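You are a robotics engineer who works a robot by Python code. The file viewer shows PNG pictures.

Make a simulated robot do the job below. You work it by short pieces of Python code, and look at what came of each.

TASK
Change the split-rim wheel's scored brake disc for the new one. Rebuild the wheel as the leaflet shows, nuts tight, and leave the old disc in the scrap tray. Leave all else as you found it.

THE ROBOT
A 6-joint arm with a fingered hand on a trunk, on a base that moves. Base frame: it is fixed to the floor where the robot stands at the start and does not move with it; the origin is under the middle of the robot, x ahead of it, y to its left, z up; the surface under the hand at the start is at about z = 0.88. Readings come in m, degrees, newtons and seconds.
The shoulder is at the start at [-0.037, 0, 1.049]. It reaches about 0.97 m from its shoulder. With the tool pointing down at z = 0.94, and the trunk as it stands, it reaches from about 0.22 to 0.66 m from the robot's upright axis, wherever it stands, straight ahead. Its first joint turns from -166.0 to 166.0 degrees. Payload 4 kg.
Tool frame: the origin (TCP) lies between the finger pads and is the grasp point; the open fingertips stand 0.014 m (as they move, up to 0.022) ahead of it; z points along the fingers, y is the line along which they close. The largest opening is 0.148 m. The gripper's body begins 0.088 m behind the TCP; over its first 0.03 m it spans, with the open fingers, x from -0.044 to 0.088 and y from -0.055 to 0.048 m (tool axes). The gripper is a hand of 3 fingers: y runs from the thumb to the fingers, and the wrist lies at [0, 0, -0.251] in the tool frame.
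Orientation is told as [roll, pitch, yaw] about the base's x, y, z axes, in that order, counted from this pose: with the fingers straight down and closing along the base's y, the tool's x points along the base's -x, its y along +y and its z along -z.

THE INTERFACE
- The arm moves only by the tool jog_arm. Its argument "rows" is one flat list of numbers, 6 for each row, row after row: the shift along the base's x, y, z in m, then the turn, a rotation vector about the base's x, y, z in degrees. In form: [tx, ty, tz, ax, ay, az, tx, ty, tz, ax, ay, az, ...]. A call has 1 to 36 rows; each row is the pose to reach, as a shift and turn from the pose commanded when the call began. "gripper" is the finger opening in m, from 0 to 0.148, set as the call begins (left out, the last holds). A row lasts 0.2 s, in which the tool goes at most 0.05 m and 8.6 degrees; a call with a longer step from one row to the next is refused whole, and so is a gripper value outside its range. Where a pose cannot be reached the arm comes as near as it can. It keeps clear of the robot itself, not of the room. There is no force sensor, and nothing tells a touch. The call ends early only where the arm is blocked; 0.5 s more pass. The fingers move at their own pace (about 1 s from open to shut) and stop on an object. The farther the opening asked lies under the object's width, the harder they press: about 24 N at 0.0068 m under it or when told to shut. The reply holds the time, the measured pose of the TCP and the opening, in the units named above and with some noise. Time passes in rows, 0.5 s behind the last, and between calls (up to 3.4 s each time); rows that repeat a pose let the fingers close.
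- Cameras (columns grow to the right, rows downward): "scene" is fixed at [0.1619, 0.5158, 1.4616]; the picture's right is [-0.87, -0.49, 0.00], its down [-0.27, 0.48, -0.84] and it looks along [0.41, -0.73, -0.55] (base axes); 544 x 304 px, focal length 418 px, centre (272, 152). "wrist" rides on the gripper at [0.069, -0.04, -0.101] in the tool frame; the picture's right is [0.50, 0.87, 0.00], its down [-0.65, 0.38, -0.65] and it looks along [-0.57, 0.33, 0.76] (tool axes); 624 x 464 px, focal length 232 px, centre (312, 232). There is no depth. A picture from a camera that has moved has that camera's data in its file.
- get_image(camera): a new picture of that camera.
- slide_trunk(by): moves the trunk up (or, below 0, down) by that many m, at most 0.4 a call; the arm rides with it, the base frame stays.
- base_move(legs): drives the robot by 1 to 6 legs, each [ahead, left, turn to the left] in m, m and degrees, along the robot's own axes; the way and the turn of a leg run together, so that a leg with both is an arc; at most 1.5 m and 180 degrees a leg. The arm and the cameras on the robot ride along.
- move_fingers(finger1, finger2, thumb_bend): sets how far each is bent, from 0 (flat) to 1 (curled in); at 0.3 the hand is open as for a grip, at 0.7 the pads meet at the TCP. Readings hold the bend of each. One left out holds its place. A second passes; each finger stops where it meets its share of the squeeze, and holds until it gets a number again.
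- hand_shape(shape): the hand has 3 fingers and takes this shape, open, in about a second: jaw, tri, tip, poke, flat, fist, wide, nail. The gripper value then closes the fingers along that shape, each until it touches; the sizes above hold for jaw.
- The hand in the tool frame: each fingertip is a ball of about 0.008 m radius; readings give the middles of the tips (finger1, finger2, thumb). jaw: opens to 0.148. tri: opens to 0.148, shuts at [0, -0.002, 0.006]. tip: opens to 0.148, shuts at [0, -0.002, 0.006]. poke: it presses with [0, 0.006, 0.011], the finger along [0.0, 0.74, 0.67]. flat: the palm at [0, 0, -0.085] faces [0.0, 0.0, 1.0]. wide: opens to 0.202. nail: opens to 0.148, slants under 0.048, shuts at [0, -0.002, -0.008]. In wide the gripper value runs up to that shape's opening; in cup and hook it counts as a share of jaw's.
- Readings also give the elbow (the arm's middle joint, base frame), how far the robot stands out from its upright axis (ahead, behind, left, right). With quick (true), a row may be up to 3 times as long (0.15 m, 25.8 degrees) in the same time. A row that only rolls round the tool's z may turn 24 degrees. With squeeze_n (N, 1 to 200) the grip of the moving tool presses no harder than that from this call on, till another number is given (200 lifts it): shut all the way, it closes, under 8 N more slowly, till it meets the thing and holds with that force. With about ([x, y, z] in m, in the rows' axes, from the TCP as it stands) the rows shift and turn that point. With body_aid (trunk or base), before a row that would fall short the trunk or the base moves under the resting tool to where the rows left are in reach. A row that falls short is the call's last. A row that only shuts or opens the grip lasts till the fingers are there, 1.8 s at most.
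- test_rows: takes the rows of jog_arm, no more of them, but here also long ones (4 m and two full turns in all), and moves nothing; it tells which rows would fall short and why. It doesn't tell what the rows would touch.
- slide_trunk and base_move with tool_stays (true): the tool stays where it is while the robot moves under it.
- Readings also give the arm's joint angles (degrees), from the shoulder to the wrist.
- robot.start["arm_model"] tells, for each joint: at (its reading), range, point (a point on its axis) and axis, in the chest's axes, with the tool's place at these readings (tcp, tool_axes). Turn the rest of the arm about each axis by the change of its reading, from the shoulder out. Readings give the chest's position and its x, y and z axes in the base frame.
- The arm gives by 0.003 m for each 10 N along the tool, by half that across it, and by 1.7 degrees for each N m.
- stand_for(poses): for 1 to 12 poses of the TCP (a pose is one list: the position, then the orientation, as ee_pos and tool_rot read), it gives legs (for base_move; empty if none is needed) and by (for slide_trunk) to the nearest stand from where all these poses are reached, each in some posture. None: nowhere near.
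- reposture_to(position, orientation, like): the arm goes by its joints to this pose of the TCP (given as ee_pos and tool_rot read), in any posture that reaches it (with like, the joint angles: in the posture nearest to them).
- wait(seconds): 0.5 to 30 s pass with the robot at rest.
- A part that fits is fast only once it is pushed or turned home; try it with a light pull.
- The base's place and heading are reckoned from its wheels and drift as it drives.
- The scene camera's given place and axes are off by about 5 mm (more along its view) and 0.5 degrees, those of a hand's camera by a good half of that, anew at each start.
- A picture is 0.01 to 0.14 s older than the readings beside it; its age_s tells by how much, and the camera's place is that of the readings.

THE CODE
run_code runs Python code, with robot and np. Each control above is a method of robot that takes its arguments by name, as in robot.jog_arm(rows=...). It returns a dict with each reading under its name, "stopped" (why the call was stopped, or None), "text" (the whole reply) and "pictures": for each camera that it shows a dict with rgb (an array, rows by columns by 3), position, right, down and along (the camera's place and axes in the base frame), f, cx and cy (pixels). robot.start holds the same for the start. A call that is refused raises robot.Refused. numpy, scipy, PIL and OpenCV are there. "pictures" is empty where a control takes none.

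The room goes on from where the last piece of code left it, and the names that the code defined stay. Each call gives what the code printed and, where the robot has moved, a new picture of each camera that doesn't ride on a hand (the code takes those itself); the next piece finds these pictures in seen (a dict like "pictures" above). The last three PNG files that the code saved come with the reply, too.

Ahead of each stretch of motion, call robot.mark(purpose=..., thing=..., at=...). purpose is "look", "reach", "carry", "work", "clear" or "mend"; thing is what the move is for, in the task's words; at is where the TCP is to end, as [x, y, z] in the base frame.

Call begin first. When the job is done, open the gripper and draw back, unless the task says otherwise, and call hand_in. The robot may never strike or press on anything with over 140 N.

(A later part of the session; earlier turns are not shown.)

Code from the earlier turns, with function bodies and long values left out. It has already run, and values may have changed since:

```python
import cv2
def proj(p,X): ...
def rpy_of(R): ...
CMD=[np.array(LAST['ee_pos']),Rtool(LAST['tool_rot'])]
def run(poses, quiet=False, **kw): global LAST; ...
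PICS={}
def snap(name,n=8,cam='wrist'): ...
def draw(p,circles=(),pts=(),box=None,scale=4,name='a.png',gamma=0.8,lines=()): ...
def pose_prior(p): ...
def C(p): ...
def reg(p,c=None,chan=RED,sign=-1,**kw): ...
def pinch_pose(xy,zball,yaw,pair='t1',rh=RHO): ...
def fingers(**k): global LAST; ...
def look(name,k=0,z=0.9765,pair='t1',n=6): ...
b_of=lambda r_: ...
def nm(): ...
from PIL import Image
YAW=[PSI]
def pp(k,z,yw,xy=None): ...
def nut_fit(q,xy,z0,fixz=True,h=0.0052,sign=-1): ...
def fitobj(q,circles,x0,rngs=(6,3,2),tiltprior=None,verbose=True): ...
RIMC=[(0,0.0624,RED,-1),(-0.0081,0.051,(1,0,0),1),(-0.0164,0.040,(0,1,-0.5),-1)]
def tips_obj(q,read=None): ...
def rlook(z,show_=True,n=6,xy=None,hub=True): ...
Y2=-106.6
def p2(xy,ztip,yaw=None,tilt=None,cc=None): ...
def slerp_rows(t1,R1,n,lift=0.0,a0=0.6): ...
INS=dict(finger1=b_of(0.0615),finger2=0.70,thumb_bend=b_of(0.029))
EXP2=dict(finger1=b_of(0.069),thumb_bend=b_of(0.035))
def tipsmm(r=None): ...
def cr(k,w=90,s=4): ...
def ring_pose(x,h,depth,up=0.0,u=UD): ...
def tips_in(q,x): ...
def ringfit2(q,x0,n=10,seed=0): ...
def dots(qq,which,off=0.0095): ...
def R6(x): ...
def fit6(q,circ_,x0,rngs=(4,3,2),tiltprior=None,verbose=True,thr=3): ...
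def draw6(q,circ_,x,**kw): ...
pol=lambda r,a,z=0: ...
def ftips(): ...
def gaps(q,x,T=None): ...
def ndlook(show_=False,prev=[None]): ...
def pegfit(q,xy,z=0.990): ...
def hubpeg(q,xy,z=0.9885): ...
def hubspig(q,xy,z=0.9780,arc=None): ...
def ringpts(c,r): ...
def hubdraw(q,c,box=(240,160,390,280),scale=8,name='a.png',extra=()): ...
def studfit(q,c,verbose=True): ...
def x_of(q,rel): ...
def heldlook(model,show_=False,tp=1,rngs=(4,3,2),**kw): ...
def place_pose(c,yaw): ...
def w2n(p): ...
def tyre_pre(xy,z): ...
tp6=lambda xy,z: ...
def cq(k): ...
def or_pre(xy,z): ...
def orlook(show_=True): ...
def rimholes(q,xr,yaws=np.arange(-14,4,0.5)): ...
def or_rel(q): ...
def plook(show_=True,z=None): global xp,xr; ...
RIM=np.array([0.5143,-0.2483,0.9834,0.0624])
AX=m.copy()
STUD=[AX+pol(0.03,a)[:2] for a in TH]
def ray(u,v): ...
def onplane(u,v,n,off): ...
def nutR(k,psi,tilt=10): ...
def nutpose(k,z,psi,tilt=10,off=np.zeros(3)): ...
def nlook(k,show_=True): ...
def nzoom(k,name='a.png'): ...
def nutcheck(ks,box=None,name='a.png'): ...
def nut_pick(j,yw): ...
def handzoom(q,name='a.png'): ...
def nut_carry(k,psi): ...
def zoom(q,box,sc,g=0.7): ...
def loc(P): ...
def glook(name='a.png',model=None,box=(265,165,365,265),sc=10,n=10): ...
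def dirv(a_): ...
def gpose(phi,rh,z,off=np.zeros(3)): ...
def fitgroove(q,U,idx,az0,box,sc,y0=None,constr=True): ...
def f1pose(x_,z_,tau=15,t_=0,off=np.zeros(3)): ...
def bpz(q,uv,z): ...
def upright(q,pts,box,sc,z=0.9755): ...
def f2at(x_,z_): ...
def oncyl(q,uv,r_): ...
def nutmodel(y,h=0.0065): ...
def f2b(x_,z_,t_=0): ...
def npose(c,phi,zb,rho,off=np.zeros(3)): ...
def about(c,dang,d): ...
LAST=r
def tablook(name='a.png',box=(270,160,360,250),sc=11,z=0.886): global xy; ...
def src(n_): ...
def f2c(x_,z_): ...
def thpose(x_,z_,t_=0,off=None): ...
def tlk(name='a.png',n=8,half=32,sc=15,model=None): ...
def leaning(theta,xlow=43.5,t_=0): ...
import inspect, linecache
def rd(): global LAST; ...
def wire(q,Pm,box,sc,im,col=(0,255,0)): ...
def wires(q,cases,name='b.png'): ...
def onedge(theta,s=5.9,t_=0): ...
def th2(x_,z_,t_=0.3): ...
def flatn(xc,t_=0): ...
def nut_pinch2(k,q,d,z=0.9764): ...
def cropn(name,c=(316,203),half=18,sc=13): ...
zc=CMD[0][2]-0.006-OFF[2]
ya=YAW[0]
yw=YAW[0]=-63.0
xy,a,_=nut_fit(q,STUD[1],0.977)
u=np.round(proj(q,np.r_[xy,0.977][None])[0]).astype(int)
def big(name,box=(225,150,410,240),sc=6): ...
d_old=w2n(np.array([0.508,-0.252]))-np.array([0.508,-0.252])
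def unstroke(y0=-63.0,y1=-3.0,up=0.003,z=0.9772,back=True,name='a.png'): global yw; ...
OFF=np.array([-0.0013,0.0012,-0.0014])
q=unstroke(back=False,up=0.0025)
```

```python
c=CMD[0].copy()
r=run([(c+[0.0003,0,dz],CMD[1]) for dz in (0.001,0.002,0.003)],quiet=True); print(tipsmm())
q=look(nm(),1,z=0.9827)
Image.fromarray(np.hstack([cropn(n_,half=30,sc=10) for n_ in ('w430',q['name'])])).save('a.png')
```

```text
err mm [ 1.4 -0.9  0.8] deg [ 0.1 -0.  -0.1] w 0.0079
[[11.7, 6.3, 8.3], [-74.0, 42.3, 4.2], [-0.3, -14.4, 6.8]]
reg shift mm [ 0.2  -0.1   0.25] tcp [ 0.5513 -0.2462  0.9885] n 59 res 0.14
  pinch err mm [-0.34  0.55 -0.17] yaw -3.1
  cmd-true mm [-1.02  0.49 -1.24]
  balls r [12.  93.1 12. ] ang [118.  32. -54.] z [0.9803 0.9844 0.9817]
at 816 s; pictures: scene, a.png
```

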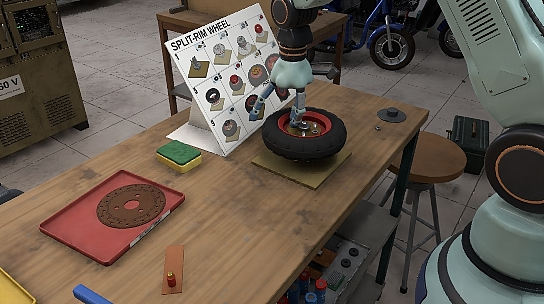

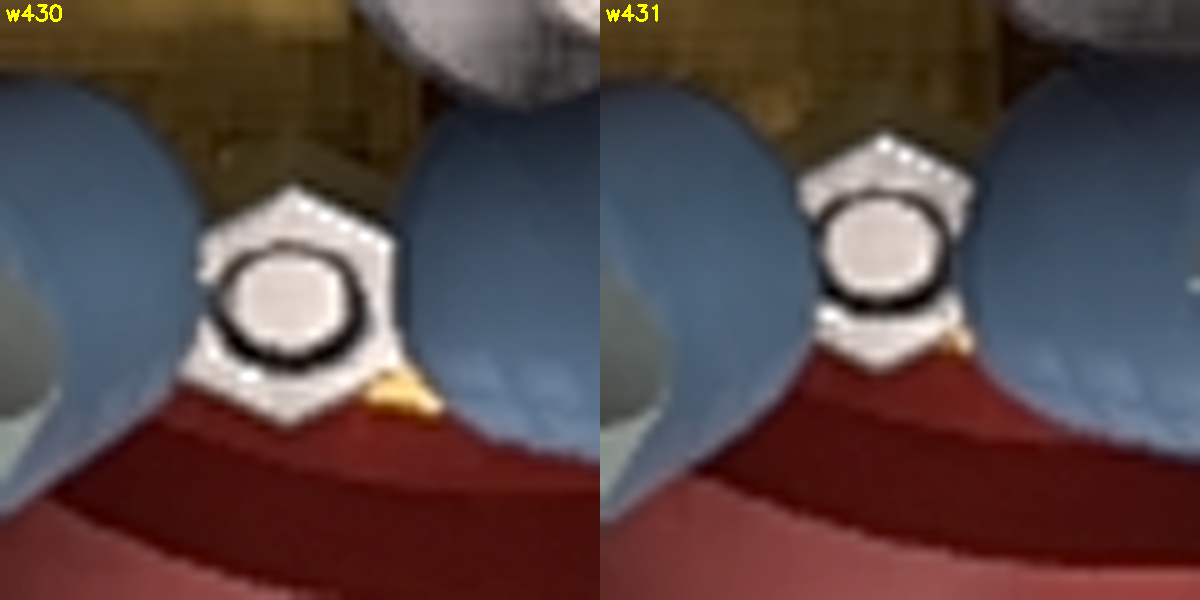

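```python
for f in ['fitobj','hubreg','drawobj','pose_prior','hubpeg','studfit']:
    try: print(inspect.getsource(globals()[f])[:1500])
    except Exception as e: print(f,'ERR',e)
print(RIMC)
for k_,p_ in PICS.items():
    r_0=p_.get('read') or {}
    if 'time_s' in r_0 and r_0.get('bend') and r_0['bend'][1]>0.6 and r_0['bend'][0]<0.45 and k_.startswith('w'):
        s_=''
        if r_0['ee_pos'][2]<0.9835 and r_0['ee_pos'][1]>-0.3:
            c_=np.array(RIM,float).copy(); c_[:2]-=d_old
            try:
                qq=reg(p_,c=c_); T_=np.array([qq['tcp']+qq['R']@np.array(t_) for t_ in r_0['fingertips']]); d_=T_[:,:2]-(AX-d_old)
                s_=str(np.round(np.c_[np.hypot(*d_.T)*1000,np.degrees(np.arctan2(d_[:,1],d_[:,0])),T_[:,2]*1000],1).tolist())
            except Exception as e: s_=str(e)
        print(k_,r_0['time_s'],r_0['ee_pos'],'cmd-ee',np.round((p_['cmd'][0]-r_0['ee_pos'])*1000,1),r_0['tool_rot'],r_0['bend'],tipsmm(r_0),s_)
```

```text
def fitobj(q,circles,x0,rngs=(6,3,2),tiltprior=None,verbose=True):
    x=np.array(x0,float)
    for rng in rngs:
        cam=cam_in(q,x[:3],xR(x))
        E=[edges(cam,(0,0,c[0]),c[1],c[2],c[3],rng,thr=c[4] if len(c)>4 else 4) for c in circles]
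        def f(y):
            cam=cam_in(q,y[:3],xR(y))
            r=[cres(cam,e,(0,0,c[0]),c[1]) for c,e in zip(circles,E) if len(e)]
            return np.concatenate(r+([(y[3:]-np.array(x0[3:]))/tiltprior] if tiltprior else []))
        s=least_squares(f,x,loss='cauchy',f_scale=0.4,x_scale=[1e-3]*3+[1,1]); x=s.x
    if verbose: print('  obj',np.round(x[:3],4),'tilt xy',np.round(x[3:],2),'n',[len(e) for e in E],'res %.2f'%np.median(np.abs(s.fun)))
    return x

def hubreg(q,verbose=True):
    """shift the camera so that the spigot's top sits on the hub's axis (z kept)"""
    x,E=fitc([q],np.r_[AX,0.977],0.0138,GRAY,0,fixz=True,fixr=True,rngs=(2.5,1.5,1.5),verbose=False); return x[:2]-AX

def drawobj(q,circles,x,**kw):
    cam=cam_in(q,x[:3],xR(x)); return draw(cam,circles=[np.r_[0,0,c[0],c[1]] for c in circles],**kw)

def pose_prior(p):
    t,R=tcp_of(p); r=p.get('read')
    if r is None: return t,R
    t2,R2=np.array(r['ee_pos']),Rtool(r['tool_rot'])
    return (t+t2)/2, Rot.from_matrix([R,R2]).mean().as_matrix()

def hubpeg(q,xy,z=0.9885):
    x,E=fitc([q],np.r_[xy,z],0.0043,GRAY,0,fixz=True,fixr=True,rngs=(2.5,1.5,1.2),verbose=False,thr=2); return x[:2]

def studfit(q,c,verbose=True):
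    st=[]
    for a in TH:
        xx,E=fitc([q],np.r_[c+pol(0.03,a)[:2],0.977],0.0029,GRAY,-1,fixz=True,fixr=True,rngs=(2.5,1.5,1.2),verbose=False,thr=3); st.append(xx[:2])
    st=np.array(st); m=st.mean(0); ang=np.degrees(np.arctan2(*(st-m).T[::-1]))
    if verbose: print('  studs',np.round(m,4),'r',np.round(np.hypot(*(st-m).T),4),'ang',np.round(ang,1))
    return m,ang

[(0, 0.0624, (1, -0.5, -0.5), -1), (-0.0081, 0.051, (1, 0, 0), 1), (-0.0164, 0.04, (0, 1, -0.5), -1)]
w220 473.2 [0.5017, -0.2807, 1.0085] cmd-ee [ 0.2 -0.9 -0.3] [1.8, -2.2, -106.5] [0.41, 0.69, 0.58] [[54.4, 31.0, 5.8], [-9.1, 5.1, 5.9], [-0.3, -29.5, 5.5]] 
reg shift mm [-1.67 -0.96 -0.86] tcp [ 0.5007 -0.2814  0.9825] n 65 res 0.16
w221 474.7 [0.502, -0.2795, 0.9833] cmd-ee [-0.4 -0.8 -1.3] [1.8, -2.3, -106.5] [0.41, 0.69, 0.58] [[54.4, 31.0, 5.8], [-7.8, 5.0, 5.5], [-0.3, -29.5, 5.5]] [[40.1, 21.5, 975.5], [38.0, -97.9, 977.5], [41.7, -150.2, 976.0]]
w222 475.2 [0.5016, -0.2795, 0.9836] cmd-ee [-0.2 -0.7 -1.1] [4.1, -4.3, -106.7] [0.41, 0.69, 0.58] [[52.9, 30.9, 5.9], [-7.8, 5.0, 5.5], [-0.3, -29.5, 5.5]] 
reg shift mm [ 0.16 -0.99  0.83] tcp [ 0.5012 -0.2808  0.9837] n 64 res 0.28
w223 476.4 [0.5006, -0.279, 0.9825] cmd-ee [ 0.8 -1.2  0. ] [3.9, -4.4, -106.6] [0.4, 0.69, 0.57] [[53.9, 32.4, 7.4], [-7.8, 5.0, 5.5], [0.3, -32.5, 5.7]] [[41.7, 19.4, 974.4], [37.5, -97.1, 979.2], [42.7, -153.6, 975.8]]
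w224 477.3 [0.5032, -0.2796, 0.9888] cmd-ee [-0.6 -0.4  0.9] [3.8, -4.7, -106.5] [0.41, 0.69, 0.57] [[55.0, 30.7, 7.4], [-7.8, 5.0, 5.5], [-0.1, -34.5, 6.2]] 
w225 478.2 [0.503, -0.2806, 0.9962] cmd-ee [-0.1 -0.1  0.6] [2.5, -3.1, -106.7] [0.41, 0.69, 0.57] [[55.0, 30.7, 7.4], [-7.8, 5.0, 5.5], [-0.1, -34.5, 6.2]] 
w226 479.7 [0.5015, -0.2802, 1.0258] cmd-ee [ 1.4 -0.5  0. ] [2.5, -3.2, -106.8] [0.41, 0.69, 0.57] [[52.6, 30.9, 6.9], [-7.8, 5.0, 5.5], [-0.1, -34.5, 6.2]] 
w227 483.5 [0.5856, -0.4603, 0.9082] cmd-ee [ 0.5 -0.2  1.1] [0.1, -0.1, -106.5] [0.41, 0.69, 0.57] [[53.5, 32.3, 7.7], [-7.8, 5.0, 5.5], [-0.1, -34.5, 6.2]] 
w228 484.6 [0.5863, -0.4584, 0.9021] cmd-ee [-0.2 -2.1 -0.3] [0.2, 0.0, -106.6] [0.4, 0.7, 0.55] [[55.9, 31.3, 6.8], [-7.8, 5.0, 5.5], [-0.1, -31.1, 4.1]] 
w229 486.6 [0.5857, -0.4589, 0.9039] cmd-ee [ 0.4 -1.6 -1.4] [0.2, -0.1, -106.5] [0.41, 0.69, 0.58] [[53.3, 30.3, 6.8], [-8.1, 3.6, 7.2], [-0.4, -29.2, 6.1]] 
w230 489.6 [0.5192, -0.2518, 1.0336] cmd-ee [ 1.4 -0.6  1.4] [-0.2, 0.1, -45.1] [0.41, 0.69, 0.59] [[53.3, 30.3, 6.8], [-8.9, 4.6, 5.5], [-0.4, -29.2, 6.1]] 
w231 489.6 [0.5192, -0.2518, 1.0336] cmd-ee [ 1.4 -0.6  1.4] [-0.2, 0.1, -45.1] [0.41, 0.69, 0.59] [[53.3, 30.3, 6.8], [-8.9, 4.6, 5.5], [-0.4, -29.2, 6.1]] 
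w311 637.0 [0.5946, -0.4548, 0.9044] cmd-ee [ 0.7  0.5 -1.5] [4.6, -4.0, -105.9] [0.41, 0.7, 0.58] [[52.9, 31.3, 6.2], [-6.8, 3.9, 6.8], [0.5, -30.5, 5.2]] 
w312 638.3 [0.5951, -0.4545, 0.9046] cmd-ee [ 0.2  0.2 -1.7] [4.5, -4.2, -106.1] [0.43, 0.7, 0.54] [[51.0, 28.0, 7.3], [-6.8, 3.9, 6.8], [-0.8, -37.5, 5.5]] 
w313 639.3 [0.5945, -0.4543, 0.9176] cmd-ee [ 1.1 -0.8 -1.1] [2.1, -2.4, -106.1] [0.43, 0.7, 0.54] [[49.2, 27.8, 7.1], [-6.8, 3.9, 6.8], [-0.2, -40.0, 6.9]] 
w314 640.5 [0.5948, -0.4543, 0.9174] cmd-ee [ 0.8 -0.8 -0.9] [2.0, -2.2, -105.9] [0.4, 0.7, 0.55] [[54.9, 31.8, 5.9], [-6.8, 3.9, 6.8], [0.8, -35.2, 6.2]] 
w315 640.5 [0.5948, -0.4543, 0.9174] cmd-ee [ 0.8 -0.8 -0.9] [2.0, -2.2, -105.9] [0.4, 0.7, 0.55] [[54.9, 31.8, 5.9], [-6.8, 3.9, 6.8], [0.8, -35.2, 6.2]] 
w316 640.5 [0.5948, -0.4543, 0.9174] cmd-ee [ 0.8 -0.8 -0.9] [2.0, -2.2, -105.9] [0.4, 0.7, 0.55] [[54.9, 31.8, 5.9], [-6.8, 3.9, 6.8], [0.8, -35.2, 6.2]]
at 816 s; pictures: none, as the robot has not moved
```

```python
T2=3.0; OFF=np.array([-0.0005,0.0006,0.0])
t,R=p2(AX,1.0)
robot.mark(purpose='mend',thing='outer rim',at=[float(v) for v in p2(AX,0.9745)[0]])
r=fingers(finger1=b_of(0.020),thumb_bend=b_of(0.020))
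c=CMD[0].copy(); Rc=CMD[1].copy()
ps=[(c+[0,0,0.006],Rc),(c+[0,0,0.016],Rc)]
CMD[0]=c+[0,0,0.016]; ps+=slerp_rows(t,R,8,lift=0.008); CMD[0]=c
r=run(ps,quiet=True,quick=True); YAW[0]=Y2
r=fingers(**INS)
if r['bend'][1]<0.68: r=fingers(finger2=0.70)
q=rlook(0.984); tips_obj(q)
```

```text
fingers None [0.65, 0.27, 0.63] [[15.0, 6.1, 7.8], [-74.0, 42.3, 4.2], [0.3, -23.0, 7.0]] [0.5506, -0.246, 0.9877]
   err mm [ 1.2 -1.7 -0.3] deg [-0.  -0.2 -0.3] w 0.0217
  fingers None [0.42, 0.54, 0.58] [[53.0, 30.1, 5.5], [-29.8, 17.8, 10.1], [-0.5, -30.0, 5.8]] [0.509, -0.2777, 1.0069]
  fingers None [0.41, 0.7, 0.58] [[53.3, 31.5, 6.0], [-7.7, 4.8, 6.3], [-0.5, -30.0, 5.8]] [0.509, -0.2777, 1.0069]
  obj [ 0.5144 -0.2484  0.9834] tilt xy [-0.38  0.08] n [61, 74, 88] res 0.30
  rim-hub mm [-0.69 -0.21] hub seen off [ 0.37 -0.4 ] cmd-prior [-1.5  2.1  0.3] rim in hand [30.86 -4.23 22.15] tilt in hand [-2.   2.2] [0.41, 0.7, 0.58] [[53.3, 31.5, 6.0], [-7.7, 4.8, 6.3], [-0.5, -30.0, 5.8]]
    f1 r 0.0420 ang 16.5 z 1.0001
    f2 r 0.0389 ang -94.3 z 1.0009
    th r 0.0406 ang -147.3 z 0.9998
at 822 s; pictures: scene, a.png
```

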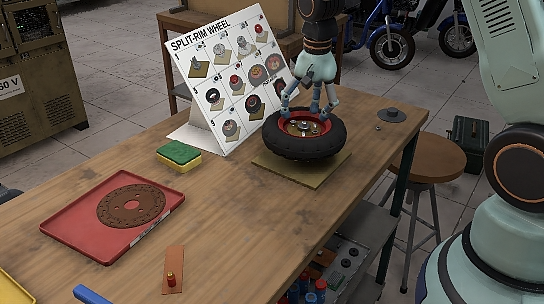

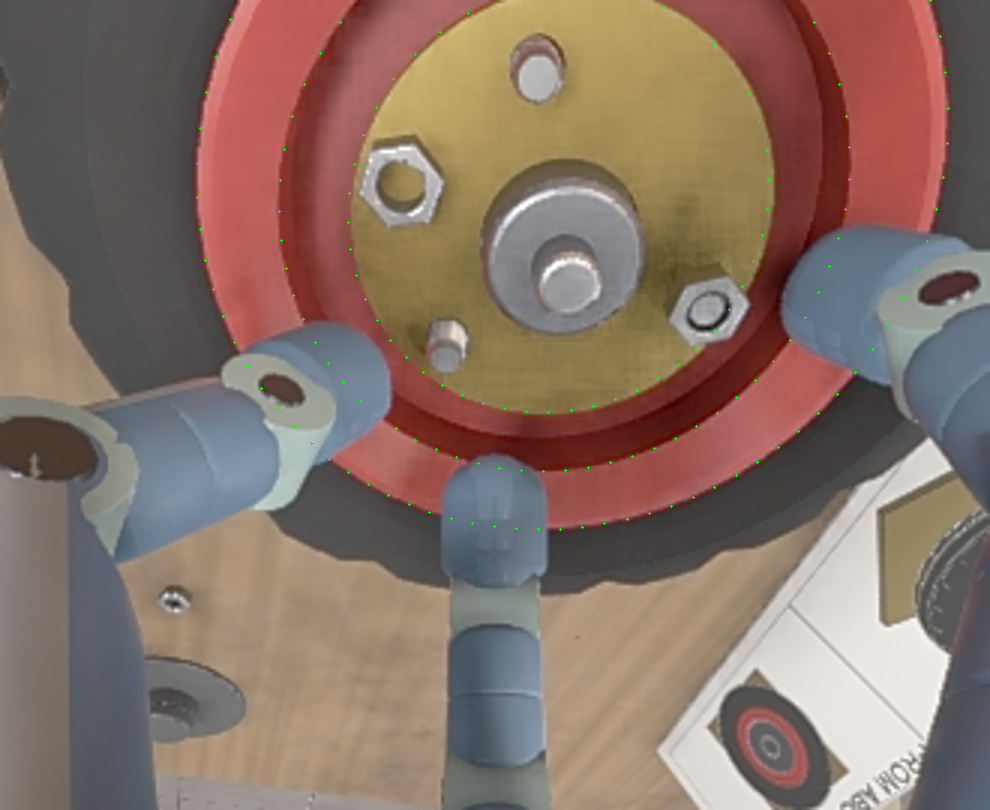

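```python
OFF=np.array([-0.0016,0.0012,0.0003])
r=run([p2(AX,0.992),p2(AX,0.984,tilt=3.5),p2(AX,0.979,tilt=4.5),p2(AX,0.976,tilt=5.5),p2(AX,0.9748,tilt=6)],quiet=True); T2=6.0
q=rlook(0.984); tips_obj(q); print(rpy_of(q['R']),rpy_of(CMD[1]))
```

```text
err mm [-1.2 -1.5  1.7] deg [ 0.   0.  -0.2] w 0.0659
  obj [ 0.5134 -0.2482  0.9836] tilt xy [-0.28 -0.02] n [63, 73, 70] res 0.31
  rim-hub mm [-0.81 -0.07] hub seen off [-0.44 -0.33] cmd-prior [ 0.8  1.3 -1.4] rim in hand [29.23 -0.41 -0.9 ] tilt in hand [-4.2  3.8] [0.41, 0.7, 0.58] [[53.8, 30.6, 5.5], [-7.7, 4.8, 6.3], [-0.5, -30.0, 5.8]]
    f1 r 0.0396 ang 20.7 z 0.9773
    f2 r 0.0378 ang -98.3 z 0.9793
    th r 0.0420 ang -150.8 z 0.9769
[   3.92939149   -4.47542625 -106.93689142] [   3.95018297   -4.5144276  -106.75576283]
at 823 s; pictures: scene, a.png
```

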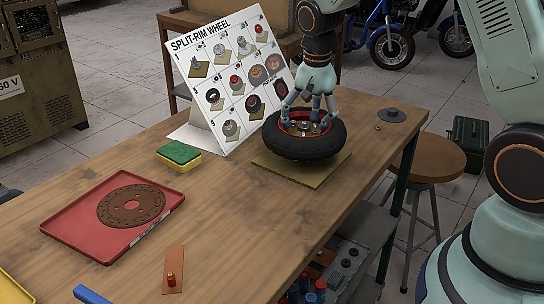

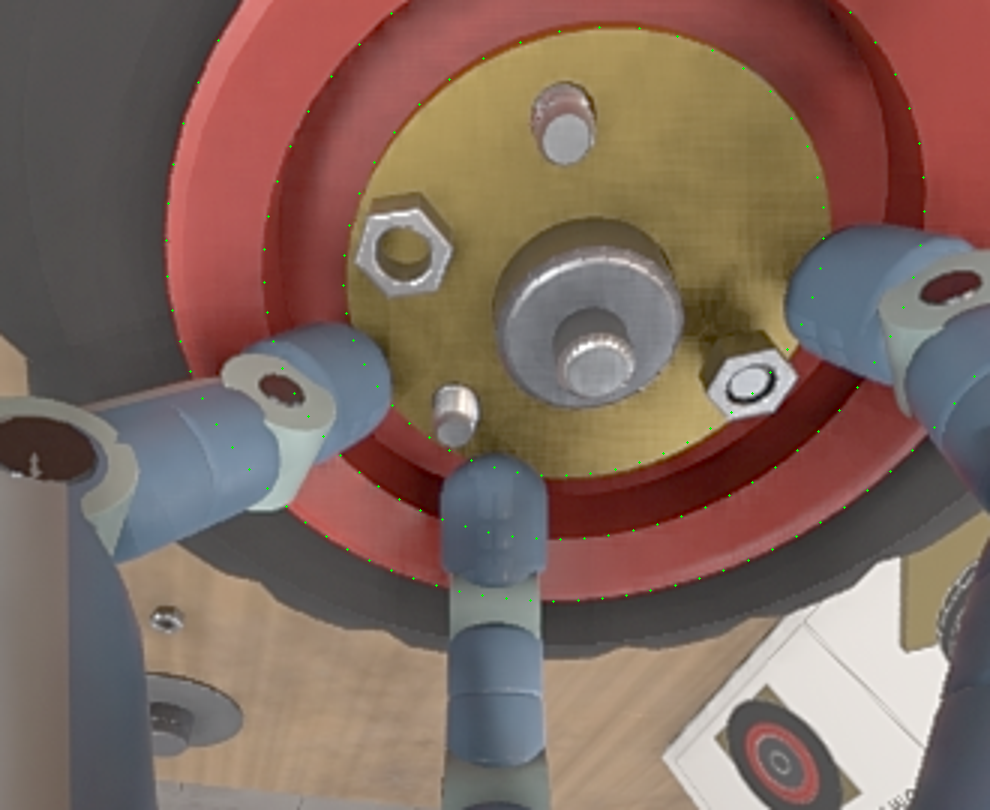

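```python
OFF=OFF+[0.0006,0.0003,0]
r=run([p2(AX,0.9730)],quiet=True)
q=rlook(0.984,show_=False); tips_obj(q)
r=fingers(**EXP2)
q=rlook(0.984); tips_obj(q); print(rpy_of(q['R']),rpy_of(CMD[1]))
```

```text
err mm [ 0.2 -1.5  1.3] deg [-0.1  0.1 -0. ] w 0.0659
  obj [ 0.5145 -0.2481  0.9832] tilt xy [-0.33  0.18] n [62, 74, 69] res 0.31
  rim-hub mm [-0.58 -0.23] hub seen off [0.34 0.01] cmd-prior [-0.1  2.1 -0.8] rim in hand [29.59 -0.86 -3.02] tilt in hand [-4.1  4. ] [0.41, 0.7, 0.58] [[53.8, 30.6, 5.5], [-7.7, 4.8, 6.3], [-0.5, -30.0, 5.8]]
    f1 r 0.0398 ang 19.7 z 0.9754
    f2 r 0.0384 ang -97.3 z 0.9772
    th r 0.0419 ang -149.5 z 0.9748
  fingers None [0.41, 0.7, 0.55] [[54.4, 28.7, 6.9], [-7.7, 4.8, 6.3], [-0.5, -34.7, 6.1]] [0.5099, -0.2758, 0.9843]
  obj [ 0.5142 -0.2476  0.9842] tilt xy [-0.25 -0.06] n [60, 76, 72] res 0.37
  rim-hub mm [-1.14  0.51] hub seen off [ 0.63 -0.3 ] cmd-prior [-2.9  2.1 -2.6] rim in hand [29.11 -4.15 -2.38] tilt in hand [-4.1  4.1] [0.41, 0.7, 0.55] [[54.4, 28.7, 6.9], [-7.7, 4.8, 6.3], [-0.5, -34.7, 6.1]]
    f1 r 0.0416 ang 19.4 z 0.9747
    f2 r 0.0385 ang -92.7 z 0.9781
    th r 0.0425 ang -151.7 z 0.9749
[   4.28123729   -4.36396128 -107.1195928 ] [   3.95018297   -4.5144276  -106.75576283]
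at 825 s; pictures: scene, a.png
```

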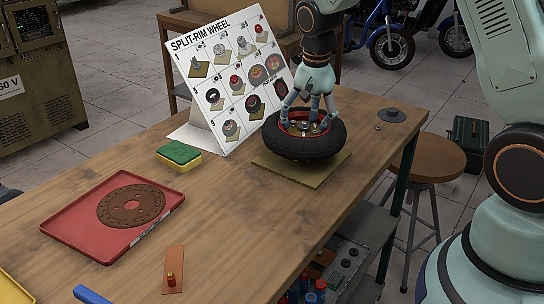

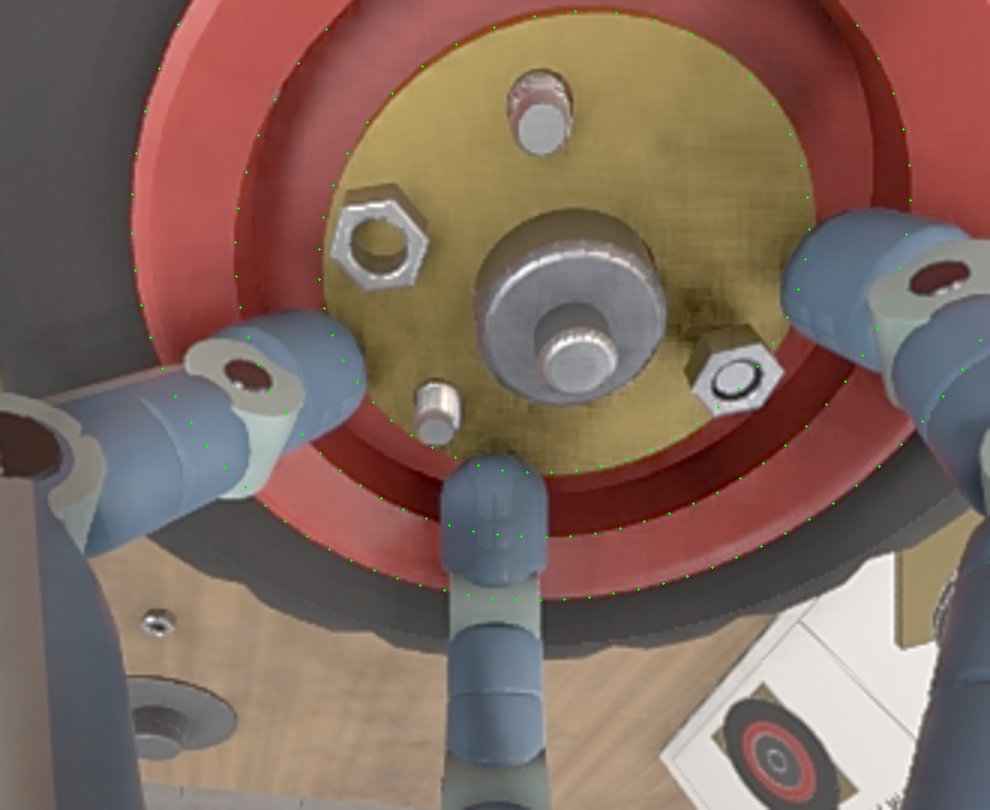

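```python
robot.mark(purpose='mend',thing='outer rim',at=[float(v) for v in p2(AX,0.996)[0]])
r=run([p2(AX+[0.0008,0.0002],0.9750),p2(AX+[0.0015,0.0004],0.9775),p2(AX+[0.0018,0.0005],0.980),p2(AX+[0.0018,0.0005],0.982)],quiet=True)
q=rlook(0.989); tips_obj(q)
```

```text
err mm [ 1.9 -0.1 -1.7] deg [-0.1  0.2 -0.5] w 0.0696
  obj [ 0.5137 -0.2472  0.9866] tilt xy [-3.15 -1.28] n [63, 74, 71] res 0.30
  rim-hub mm [-1.42  1.35] hub seen off [ 0.47 -0.73] cmd-prior [-1.7  1.1  1.8] rim in hand [27.89 -4.99 -0.36] tilt in hand [-2.1  1.8] [0.41, 0.7, 0.55] [[54.9, 27.7, 8.1], [-7.7, 4.8, 6.3], [0.3, -36.4, 7.2]]
    f1 r 0.0424 ang 22.1 z 0.9750
    f2 r 0.0372 ang -91.4 z 0.9783
    th r 0.0418 ang -155.2 z 0.9759
at 826 s; pictures: scene, a.png
```

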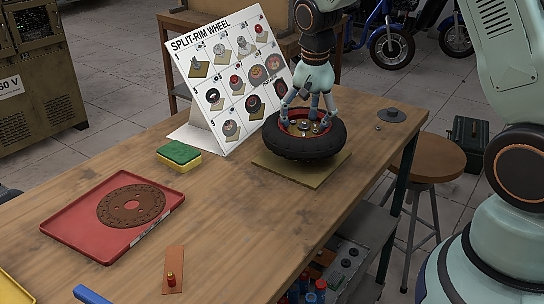

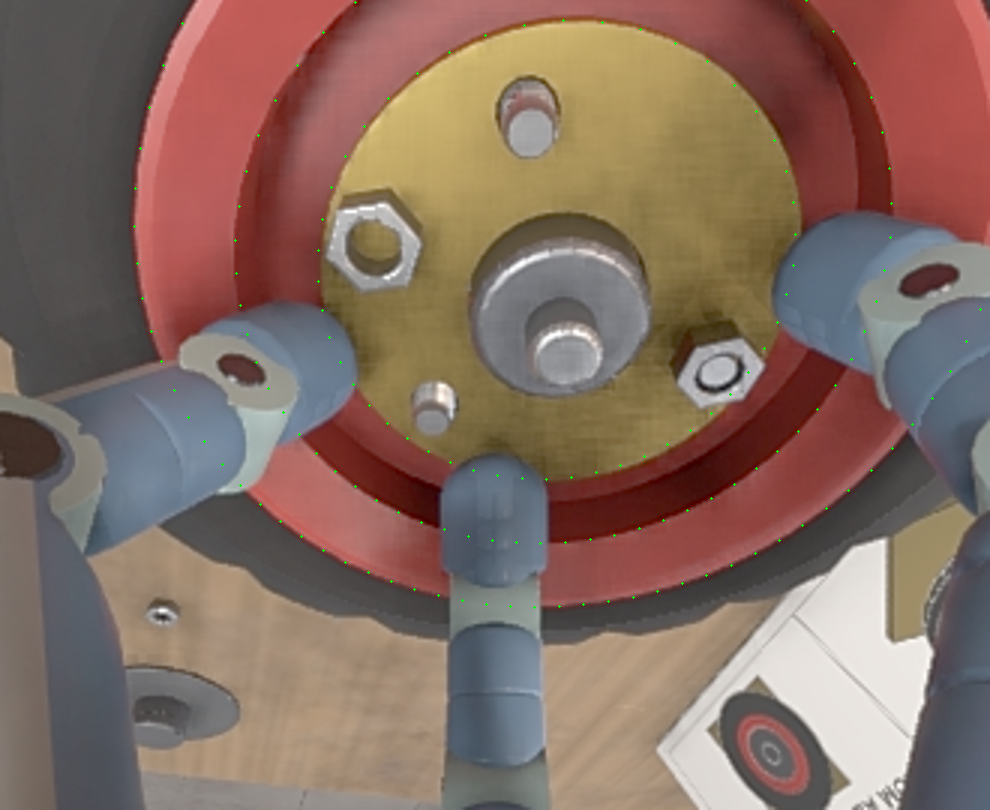

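```python
p=snap(nm(),16); n1_=list(PICS)[-1]; n0_=list(PICS)[-3]; print(n0_,n1_)
Image.fromarray(np.hstack([cropn(n0_,c=(395,185),half=22,sc=14),cropn(n1_,c=(389,182),half=22,sc=14)])).save('a.png')
q=rlook(0.987,show_=False)
```

```text
w435 w437
  obj [ 0.5137 -0.2472  0.9866] tilt xy [-3.13 -1.28] n [63, 74, 71] res 0.31
  rim-hub mm [-1.43  1.35] hub seen off [ 0.47 -0.73] cmd-prior [-1.7  1.1  1.8] rim in hand [27.89 -4.99 -0.36] tilt in hand [-2.1  1.8] [0.41, 0.7, 0.55] [[54.9, 27.7, 8.1], [-7.7, 4.8, 6.3], [0.3, -36.4, 7.2]]
at 826 s; pictures: a.png
```

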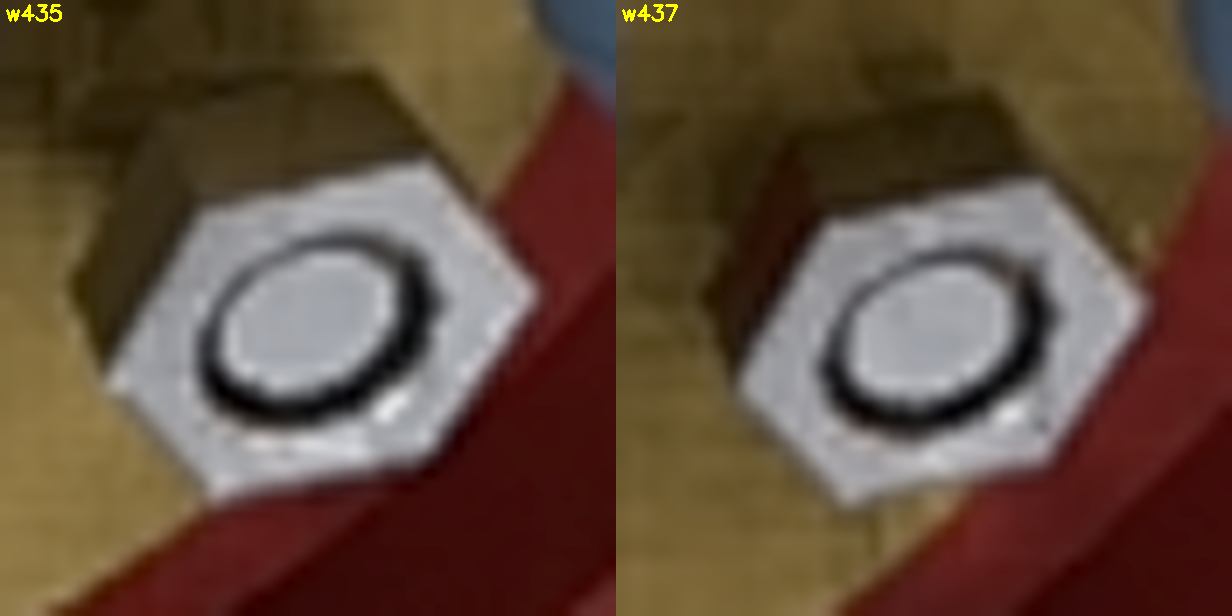

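```python
for n_,z_ in (('w223',0.984),('w224',0.988),('w225',0.996),('w226',1.025)):
    p_=PICS[n_]; qq=C(p_); qq['tcp'],qq['R']=pose_prior(p_)
    x=fitobj(qq,RIMC,[*(AX-d_old),z_,0,0],rngs=(8,4,3,2)); qq['x']=x
    print(n_,'cmd-prior',np.round((p_['cmd'][0]-qq['tcp'])*1000,1),'rim in hand',np.round(qq['R'].T@(x[:3]-qq['tcp'])*1000,1)); tips_obj(qq,p_['read'])
```

```text
obj [ 0.5079 -0.2523  0.9826] tilt xy [-0.05 -0.37] n [64, 74, 75] res 0.27
w223 cmd-prior [ 0.4 -0.4 -0.3] rim in hand [28.3 -1.2 -2.1]
    f1 r 0.0423 ang 19.6 z 0.9741
    f2 r 0.0371 ang -96.3 z 0.9791
    th r 0.0421 ang -153.7 z 0.9759
  obj [ 0.5086 -0.2525  0.9876] tilt xy [-2.16 -1.09] n [63, 76, 76] res 0.28
w224 cmd-prior [-0.7  0.6  1. ] rim in hand [28.5 -2.8 -1.3]
    f1 r 0.0427 ang 21.3 z 0.9746
    f2 r 0.0375 ang -93.9 z 0.9787
    th r 0.0427 ang -153.6 z 0.9761
  obj [ 0.5087 -0.2523  0.995 ] tilt xy [-2.26 -0.8 ] n [62, 76, 74] res 0.28
w225 cmd-prior [-0.6  0.3  1.1] rim in hand [28.9 -3.1 -1. ]
    f1 r 0.0427 ang 20.7 z 0.9751
    f2 r 0.0378 ang -93.9 z 0.9778
    th r 0.0427 ang -153.5 z 0.9762
  obj [ 0.5075 -0.2522  1.0247] tilt xy [-3.51 -1.31] n [62, 77, 74] res 0.37
w226 cmd-prior [0.8 0.1 0.2] rim in hand [29.  -3.1 -0.8]
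    f1 r 0.0414 ang 18.0 z 0.9758
    f2 r 0.0377 ang -94.2 z 0.9772
    th r 0.0428 ang -153.8 z 0.9763
at 826 s; pictures: none, as the robot has not moved
```

```python
r=run([p2(AX+[0.0024,0.0002],0.9835,tilt=5.3),p2(AX+[0.0028,0.0],0.985,tilt=4.8)],quiet=True); T2=4.8
q=rlook(0.989); tips_obj(q)
u=np.round(proj(q,np.r_[STUD[1],0.978][None])[0]).astype(int)
Image.fromarray(cropn(list(PICS)[-1],c=tuple(u),half=22,sc=14)).save('b.png')
```

```text
err mm [ 2.  -0.2 -1.3] deg [-0.4 -0.1 -0.2] w 0.0695
  obj [ 0.5141 -0.2478  0.989 ] tilt xy [-1.53  0.26] n [63, 75, 75] res 0.36
  rim-hub mm [-1.11  1.51] hub seen off [ 0.53 -1.49] cmd-prior [-1.6  0.9  1.2] rim in hand [27.66 -5.49  0.87] tilt in hand [-2.4  3.2] [0.42, 0.7, 0.55] [[53.2, 28.3, 7.8], [-7.7, 4.8, 6.3], [0.1, -38.1, 6.1]]
    f1 r 0.0425 ang 19.7 z 0.9773
    f2 r 0.0371 ang -90.3 z 0.9800
    th r 0.0426 ang -156.1 z 0.9775
at 827 s; pictures: scene, a.png, b.png
```

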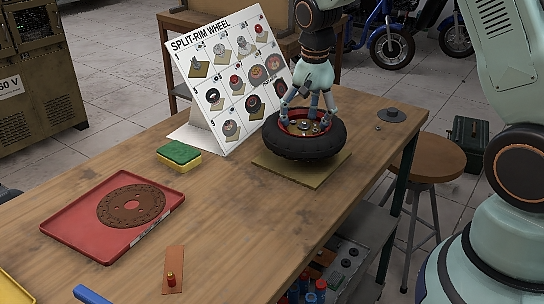

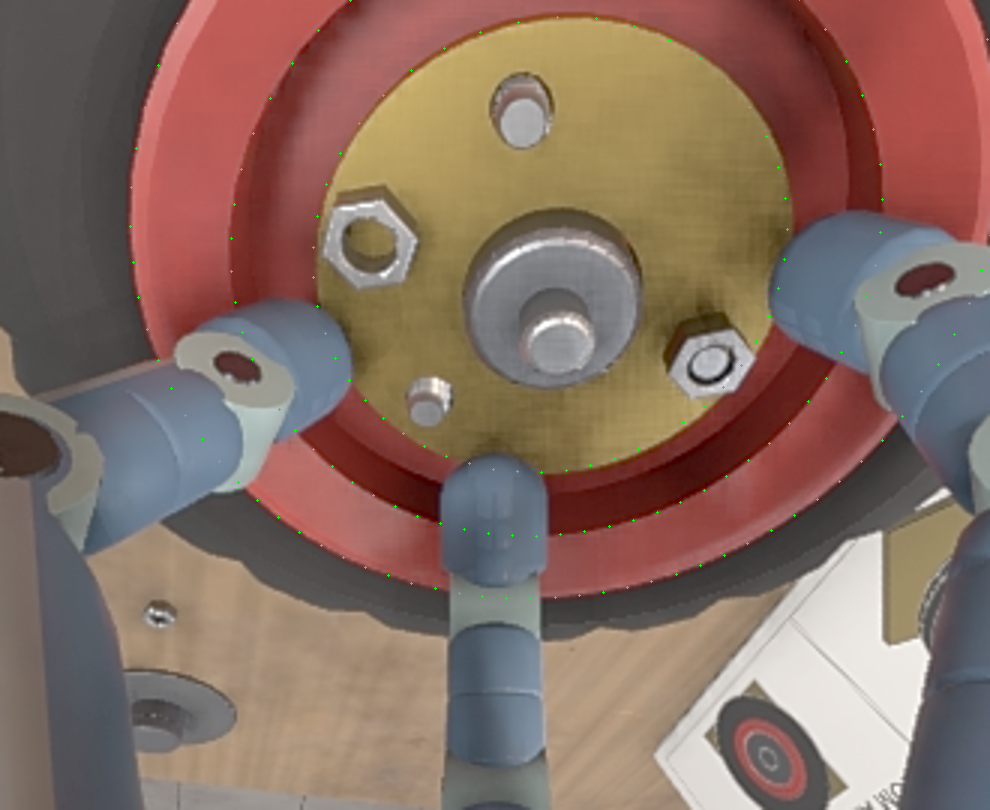

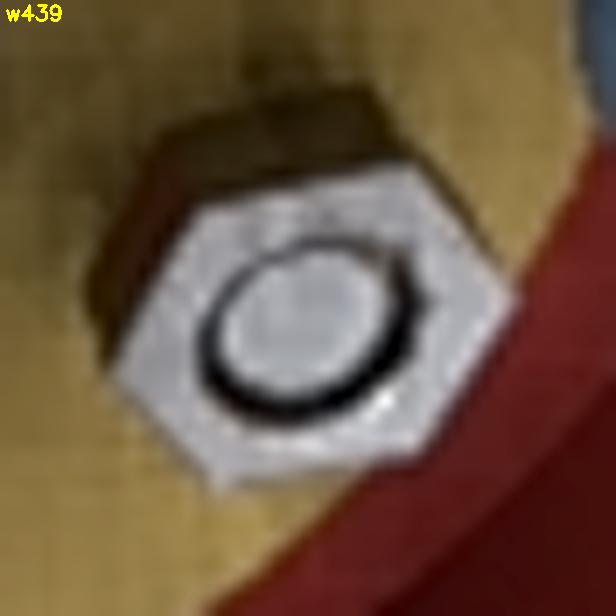

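```python
robot.mark(purpose='mend',thing='outer rim',at=[float(v) for v in p2(AX,0.976)[0]])
r=run([p2(AX+[0.0026,0.0],0.983,tilt=4.8),p2(AX+[0.0024,0.0],0.9805,tilt=5.2),p2(AX+[0.0022,0.0],0.9782,tilt=5.6),p2(AX+[0.002,0.0],0.977,tilt=6)],quiet=True); T2=6.0
q=rlook(0.984,show_=False); tips_obj(q)
r=fingers(finger1=b_of(0.060),thumb_bend=b_of(0.029))
q=rlook(0.984); tips_obj(q)
qq=reg(PICS[list(PICS)[-1]]); print(nut_fit(qq,STUD[1],0.9775)[1])
```

```text
err mm [1.5 0.1 1.5] deg [ 0.  -0.6 -0.3] w 0.0695
  obj [ 0.5136 -0.2475  0.9836] tilt xy [-0.32 -0.08] n [63, 73, 76] res 0.32
  rim-hub mm [-0.95  0.49] hub seen off [-0.13 -0.18] cmd-prior [-1.9  0.6 -1.2] rim in hand [27.55 -5.45  0.8 ] tilt in hand [-4.   4.4] [0.41, 0.7, 0.55] [[53.8, 28.1, 7.7], [-7.7, 4.8, 6.3], [0.1, -38.1, 6.1]]
    f1 r 0.0427 ang 20.2 z 0.9772
    f2 r 0.0371 ang -90.4 z 0.9812
    th r 0.0426 ang -156.1 z 0.9776
  fingers None [0.42, 0.7, 0.58] [[55.1, 22.1, 7.5], [-7.7, 4.8, 6.3], [0.0, -30.6, 6.3]] [0.5082, -0.2751, 0.9861]
  obj [ 0.5136 -0.2482  0.9838] tilt xy [-0.27 -0.12] n [61, 73, 69] res 0.27
  rim-hub mm [-0.43  0.43] hub seen off [-0.71 -0.76] cmd-prior [ 0.2  1.3 -0.5] rim in hand [28.14 -3.34  0.04] tilt in hand [-4.2  4.1] [0.42, 0.7, 0.58] [[55.1, 22.1, 7.5], [-7.7, 4.8, 6.3], [0.0, -30.6, 6.3]]
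    f1 r 0.0370 ang 28.9 z 0.9758
    f2 r 0.0372 ang -93.4 z 0.9804
    th r 0.0392 ang -149.8 z 0.9773
reg shift mm [ 0.68  0.11 -0.35] tcp [ 0.5093 -0.2759  0.9859] n 62 res 0.15
  nut xy [ 0.5447 -0.2509] z 0.9775 corner 28.5 af 13.2 55 0.15
28.515359433956487
at 829 s; pictures: scene, a.png
```

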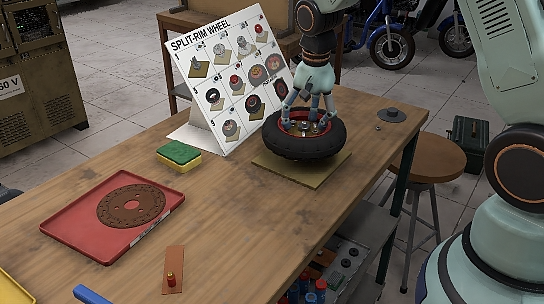

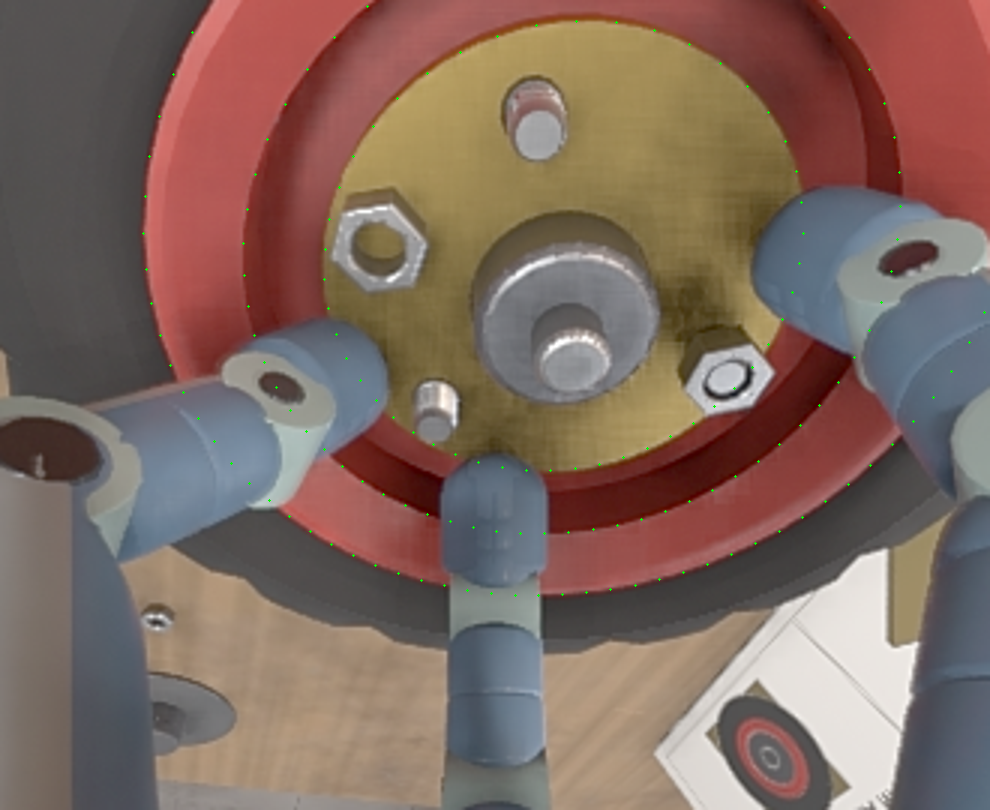

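```python
OFF=np.array([-0.0013,0.0012,-0.0010]); yw=-60.0
t,R=pp(1,1.000,yw)
robot.mark(purpose='mend',thing='nut',at=[float(v) for v in pp(1,0.977,yw)[0]])
c=CMD[0].copy(); Rc=CMD[1].copy()
ps=[(c+[0,0,0.006],Rc),(c+[0,0,0.016],Rc),(c+[0,0,0.024],Rc)]
r=run(ps,quiet=True)
r=fingers(finger1=b_of(0.021),thumb_bend=b_of(0.021),finger2=0.27)
r=run(slerp_rows(t,R,5,lift=0.002),quiet=True,quick=True); YAW[0]=yw; print(LAST['bend'],tipsmm())
if LAST['bend'][1]<0.29 and abs(LAST['bend'][0]-0.63)<0.025:
    r=run([pp(1,z_,yw) for z_ in (0.992,0.984,0.979,0.9772)],quiet=True)
q=look(nm(),1,z=0.9772); xy,a,_=nut_fit(q,STUD[1],0.9775)
draw(q,scale=6,box=(230,130,410,240),name='a.png',pts=[q['tcp']+q['R']@np.array(t) for t in LAST['fingertips']]);
```

```text
err mm [-1.4 -0.1  1.3] deg [-0.1 -0.4  0.1] w 0.0659
  fingers None [0.62, 0.44, 0.63] [[19.5, 11.8, 5.7], [-46.8, 27.1, 12.8], [-0.8, -20.5, 5.4]] [0.5076, -0.2747, 1.0108]
   err mm [-0.7  0.2  1.2] deg [ 0.1 -0.1  0.1] w 0.0212
[0.63, 0.27, 0.63] [[17.7, 9.6, 5.6], [-74.3, 44.0, 3.2], [-0.8, -20.5, 5.4]]
   err mm [-1.4 -1.7  0.7] deg [-0.  -0.1 -0.1] w 0.0207
reg shift mm [ 1.31  0.3  -0.32] tcp [ 0.55   -0.2545  0.9825] n 58 res 0.1
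  pinch err mm [-1.43 -0.17 -0.72] yaw -60.1
  cmd-true mm [-0.19  1.58 -0.29]
  balls r [16.7 93.1 18.6] ang [  78.  -25. -127.] z [0.9769 0.9795 0.9766]
  nut xy [ 0.5445 -0.2509] z 0.9775 corner 27.7 af 13.3 53 0.15
at 834 s; pictures: scene, a.png
```

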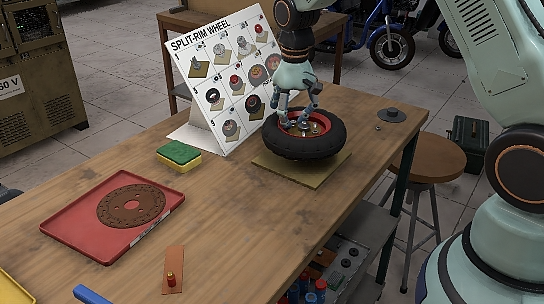

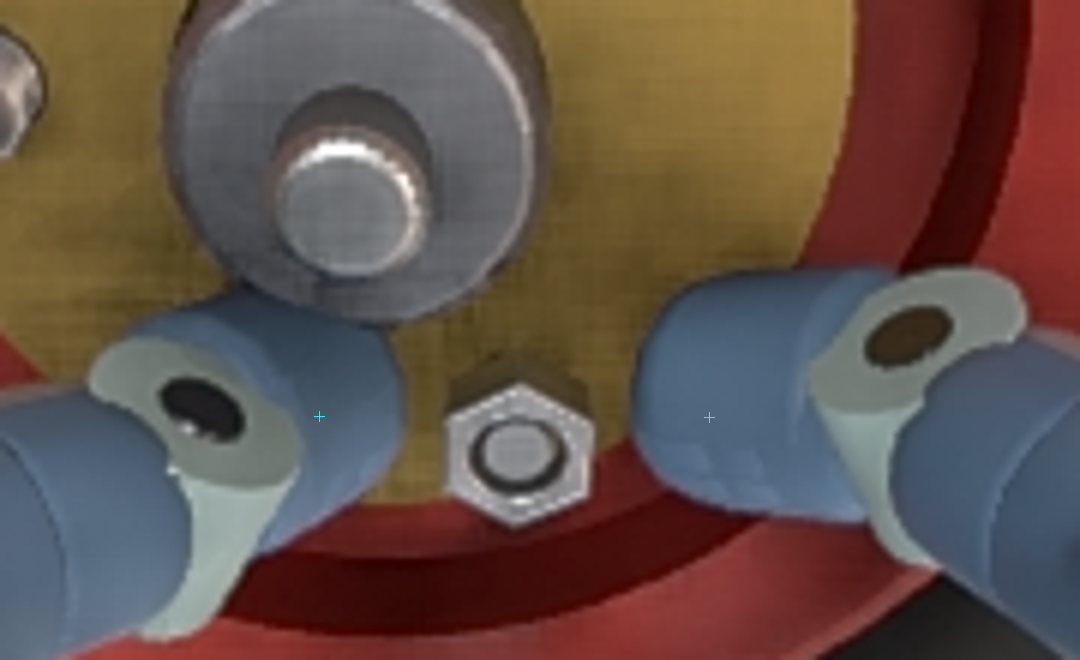

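```python
robot.mark(purpose='mend',thing='nut',at=[float(v) for v in pp(1,0.977,-30)[0]])
r=fingers(finger1=0.69,thumb_bend=0.69)
q=look(nm(),1,z=0.9772); n0=q['name']
def pp6(k,z,yw_):
    t_,R_=pinch_pose(STUD[k],z,yw_,'t1',0.012); return (t_+OFF,R_)
OFF=np.array([-0.0002,0.0006,-0.0010])
r=run([pp6(1,0.9772,y_) for y_ in (-56,-50,-43,-36,-30)],quiet=True); yw=YAW[0]=-30.0; print(tipsmm())
q=look(nm(),1,z=0.9772)
Image.fromarray(np.hstack([cropn(n_,half=30,sc=10) for n_ in (n0,q['name'])])).save('a.png')
```

```text
fingers None [0.65, 0.27, 0.69] [[14.5, 8.1, 8.8], [-74.3, 44.0, 3.2], [-0.1, -16.0, 9.2]] [0.5486, -0.2523, 0.9858]
reg shift mm [ 0.81 -0.64  0.56] tcp [ 0.5497 -0.2538  0.9855] n 57 res 0.12
  pinch err mm [-1.69  0.5   2.34] yaw -60.1
  cmd-true mm [ 0.06  0.92 -3.35]
  balls r [14.  92.5 14.4] ang [  74.  -25. -122.] z [0.9768 0.9825 0.9763]
   err mm [-0.2  0.4  4.2] deg [ 0.1  0.3 -0.3] w 0.0201
[[12.6, 11.6, 9.8], [-74.3, 44.0, 3.2], [-0.9, -19.6, 9.8]]
reg shift mm [ 0.05 -0.01 -0.24] tcp [ 0.5509 -0.2501  0.9861] n 60 res 0.1
  pinch err mm [-1.65  0.29  2.94] yaw -30.3
  cmd-true mm [-0.48  0.36 -3.9 ]
  balls r [16.7 92.6 17.4] ang [ 91.   5. -95.] z [0.9764 0.9825 0.9763]
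at 837 s; pictures: scene, a.png
```

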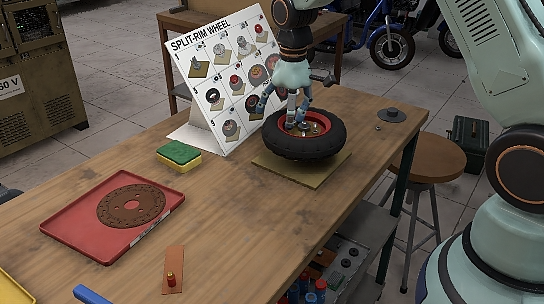

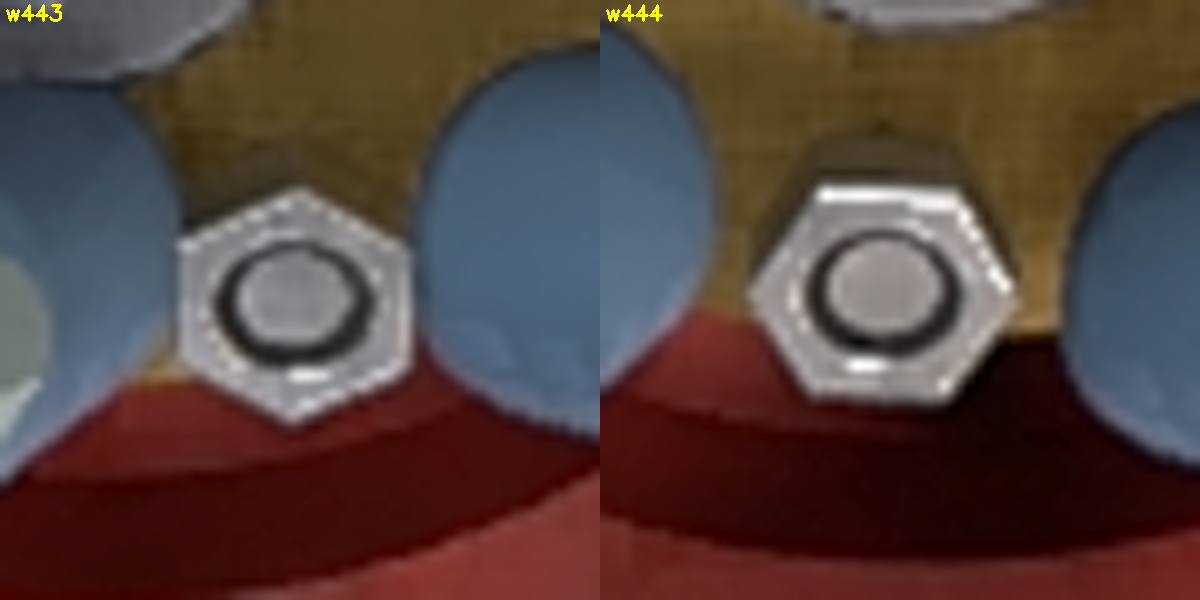

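```python
robot.mark(purpose='mend',thing='nut',at=[float(v) for v in pp(1,0.9785,-30)[0]])
r=run([pp6(1,0.982,-31)],quiet=True)
r=fingers(finger1=b_of(0.021),thumb_bend=b_of(0.021))
r=run([pp6(1,0.981,-41),pp6(1,0.9795,-54),pp6(1,0.9786,-61)],quiet=True,quick=True); yw=YAW[0]=-61.0
q=look(nm(),1,z=0.9786)
zb=q['tcp'][2]-0.006; print(zb)
if abs(zb-0.9781)>0.0006:
    OFF=OFF+[0,0,(0.9781-zb)*0.8]; r=run([pp6(1,0.9786,-61)],quiet=True)
r=fingers(finger1=0.688,thumb_bend=0.688)
q=look(nm(),1,z=0.9786); n0=q['name']
Image.fromarray(cropn(n0,half=30,sc=10)).save('a.png')
```

```text
err mm [0.5 0.2 1. ] deg [-0.   0.1  0.2] w 0.022
  fingers None [0.63, 0.27, 0.64] [[19.2, 11.2, 5.9], [-74.3, 44.0, 3.2], [0.1, -22.1, 6.4]] [0.5507, -0.2498, 0.988]
   err mm [-1.  -0.6  0.4] deg [0.1 0.3 0.1] w 0.0218
reg shift mm [ 0.25 -0.94 -0.46] tcp [ 0.5495 -0.2547  0.9834] n 58 res 0.11
  pinch err mm [-1.93 -0.28 -1.17] yaw -60.9
  cmd-true mm [0.07 1.86 0.2 ]
  balls r [18.7 92.7 20.9] ang [  78.  -26. -129.] z [0.9775 0.9798 0.9771]
0.9773978987303269
   err mm [-1.2 -0.4 -1.4] deg [0.1 0.  0.3] w 0.0218
  fingers None [0.66, 0.27, 0.68] [[10.9, 8.2, 7.6], [-74.3, 44.0, 3.2], [-0.1, -12.6, 7.0]] [0.5487, -0.2535, 0.985]
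reg shift mm [-0.39  0.98 -0.26] tcp [ 0.5482 -0.2533  0.9843] n 59 res 0.09
  pinch err mm [-3.2   1.08 -0.25] yaw -60.7
  cmd-true mm [ 1.32  0.47 -0.15]
  balls r [11.9 91.  11.8] ang [  68.  -26. -124.] z [0.9767 0.9807 0.9773]
at 841 s; pictures: scene, a.png
```

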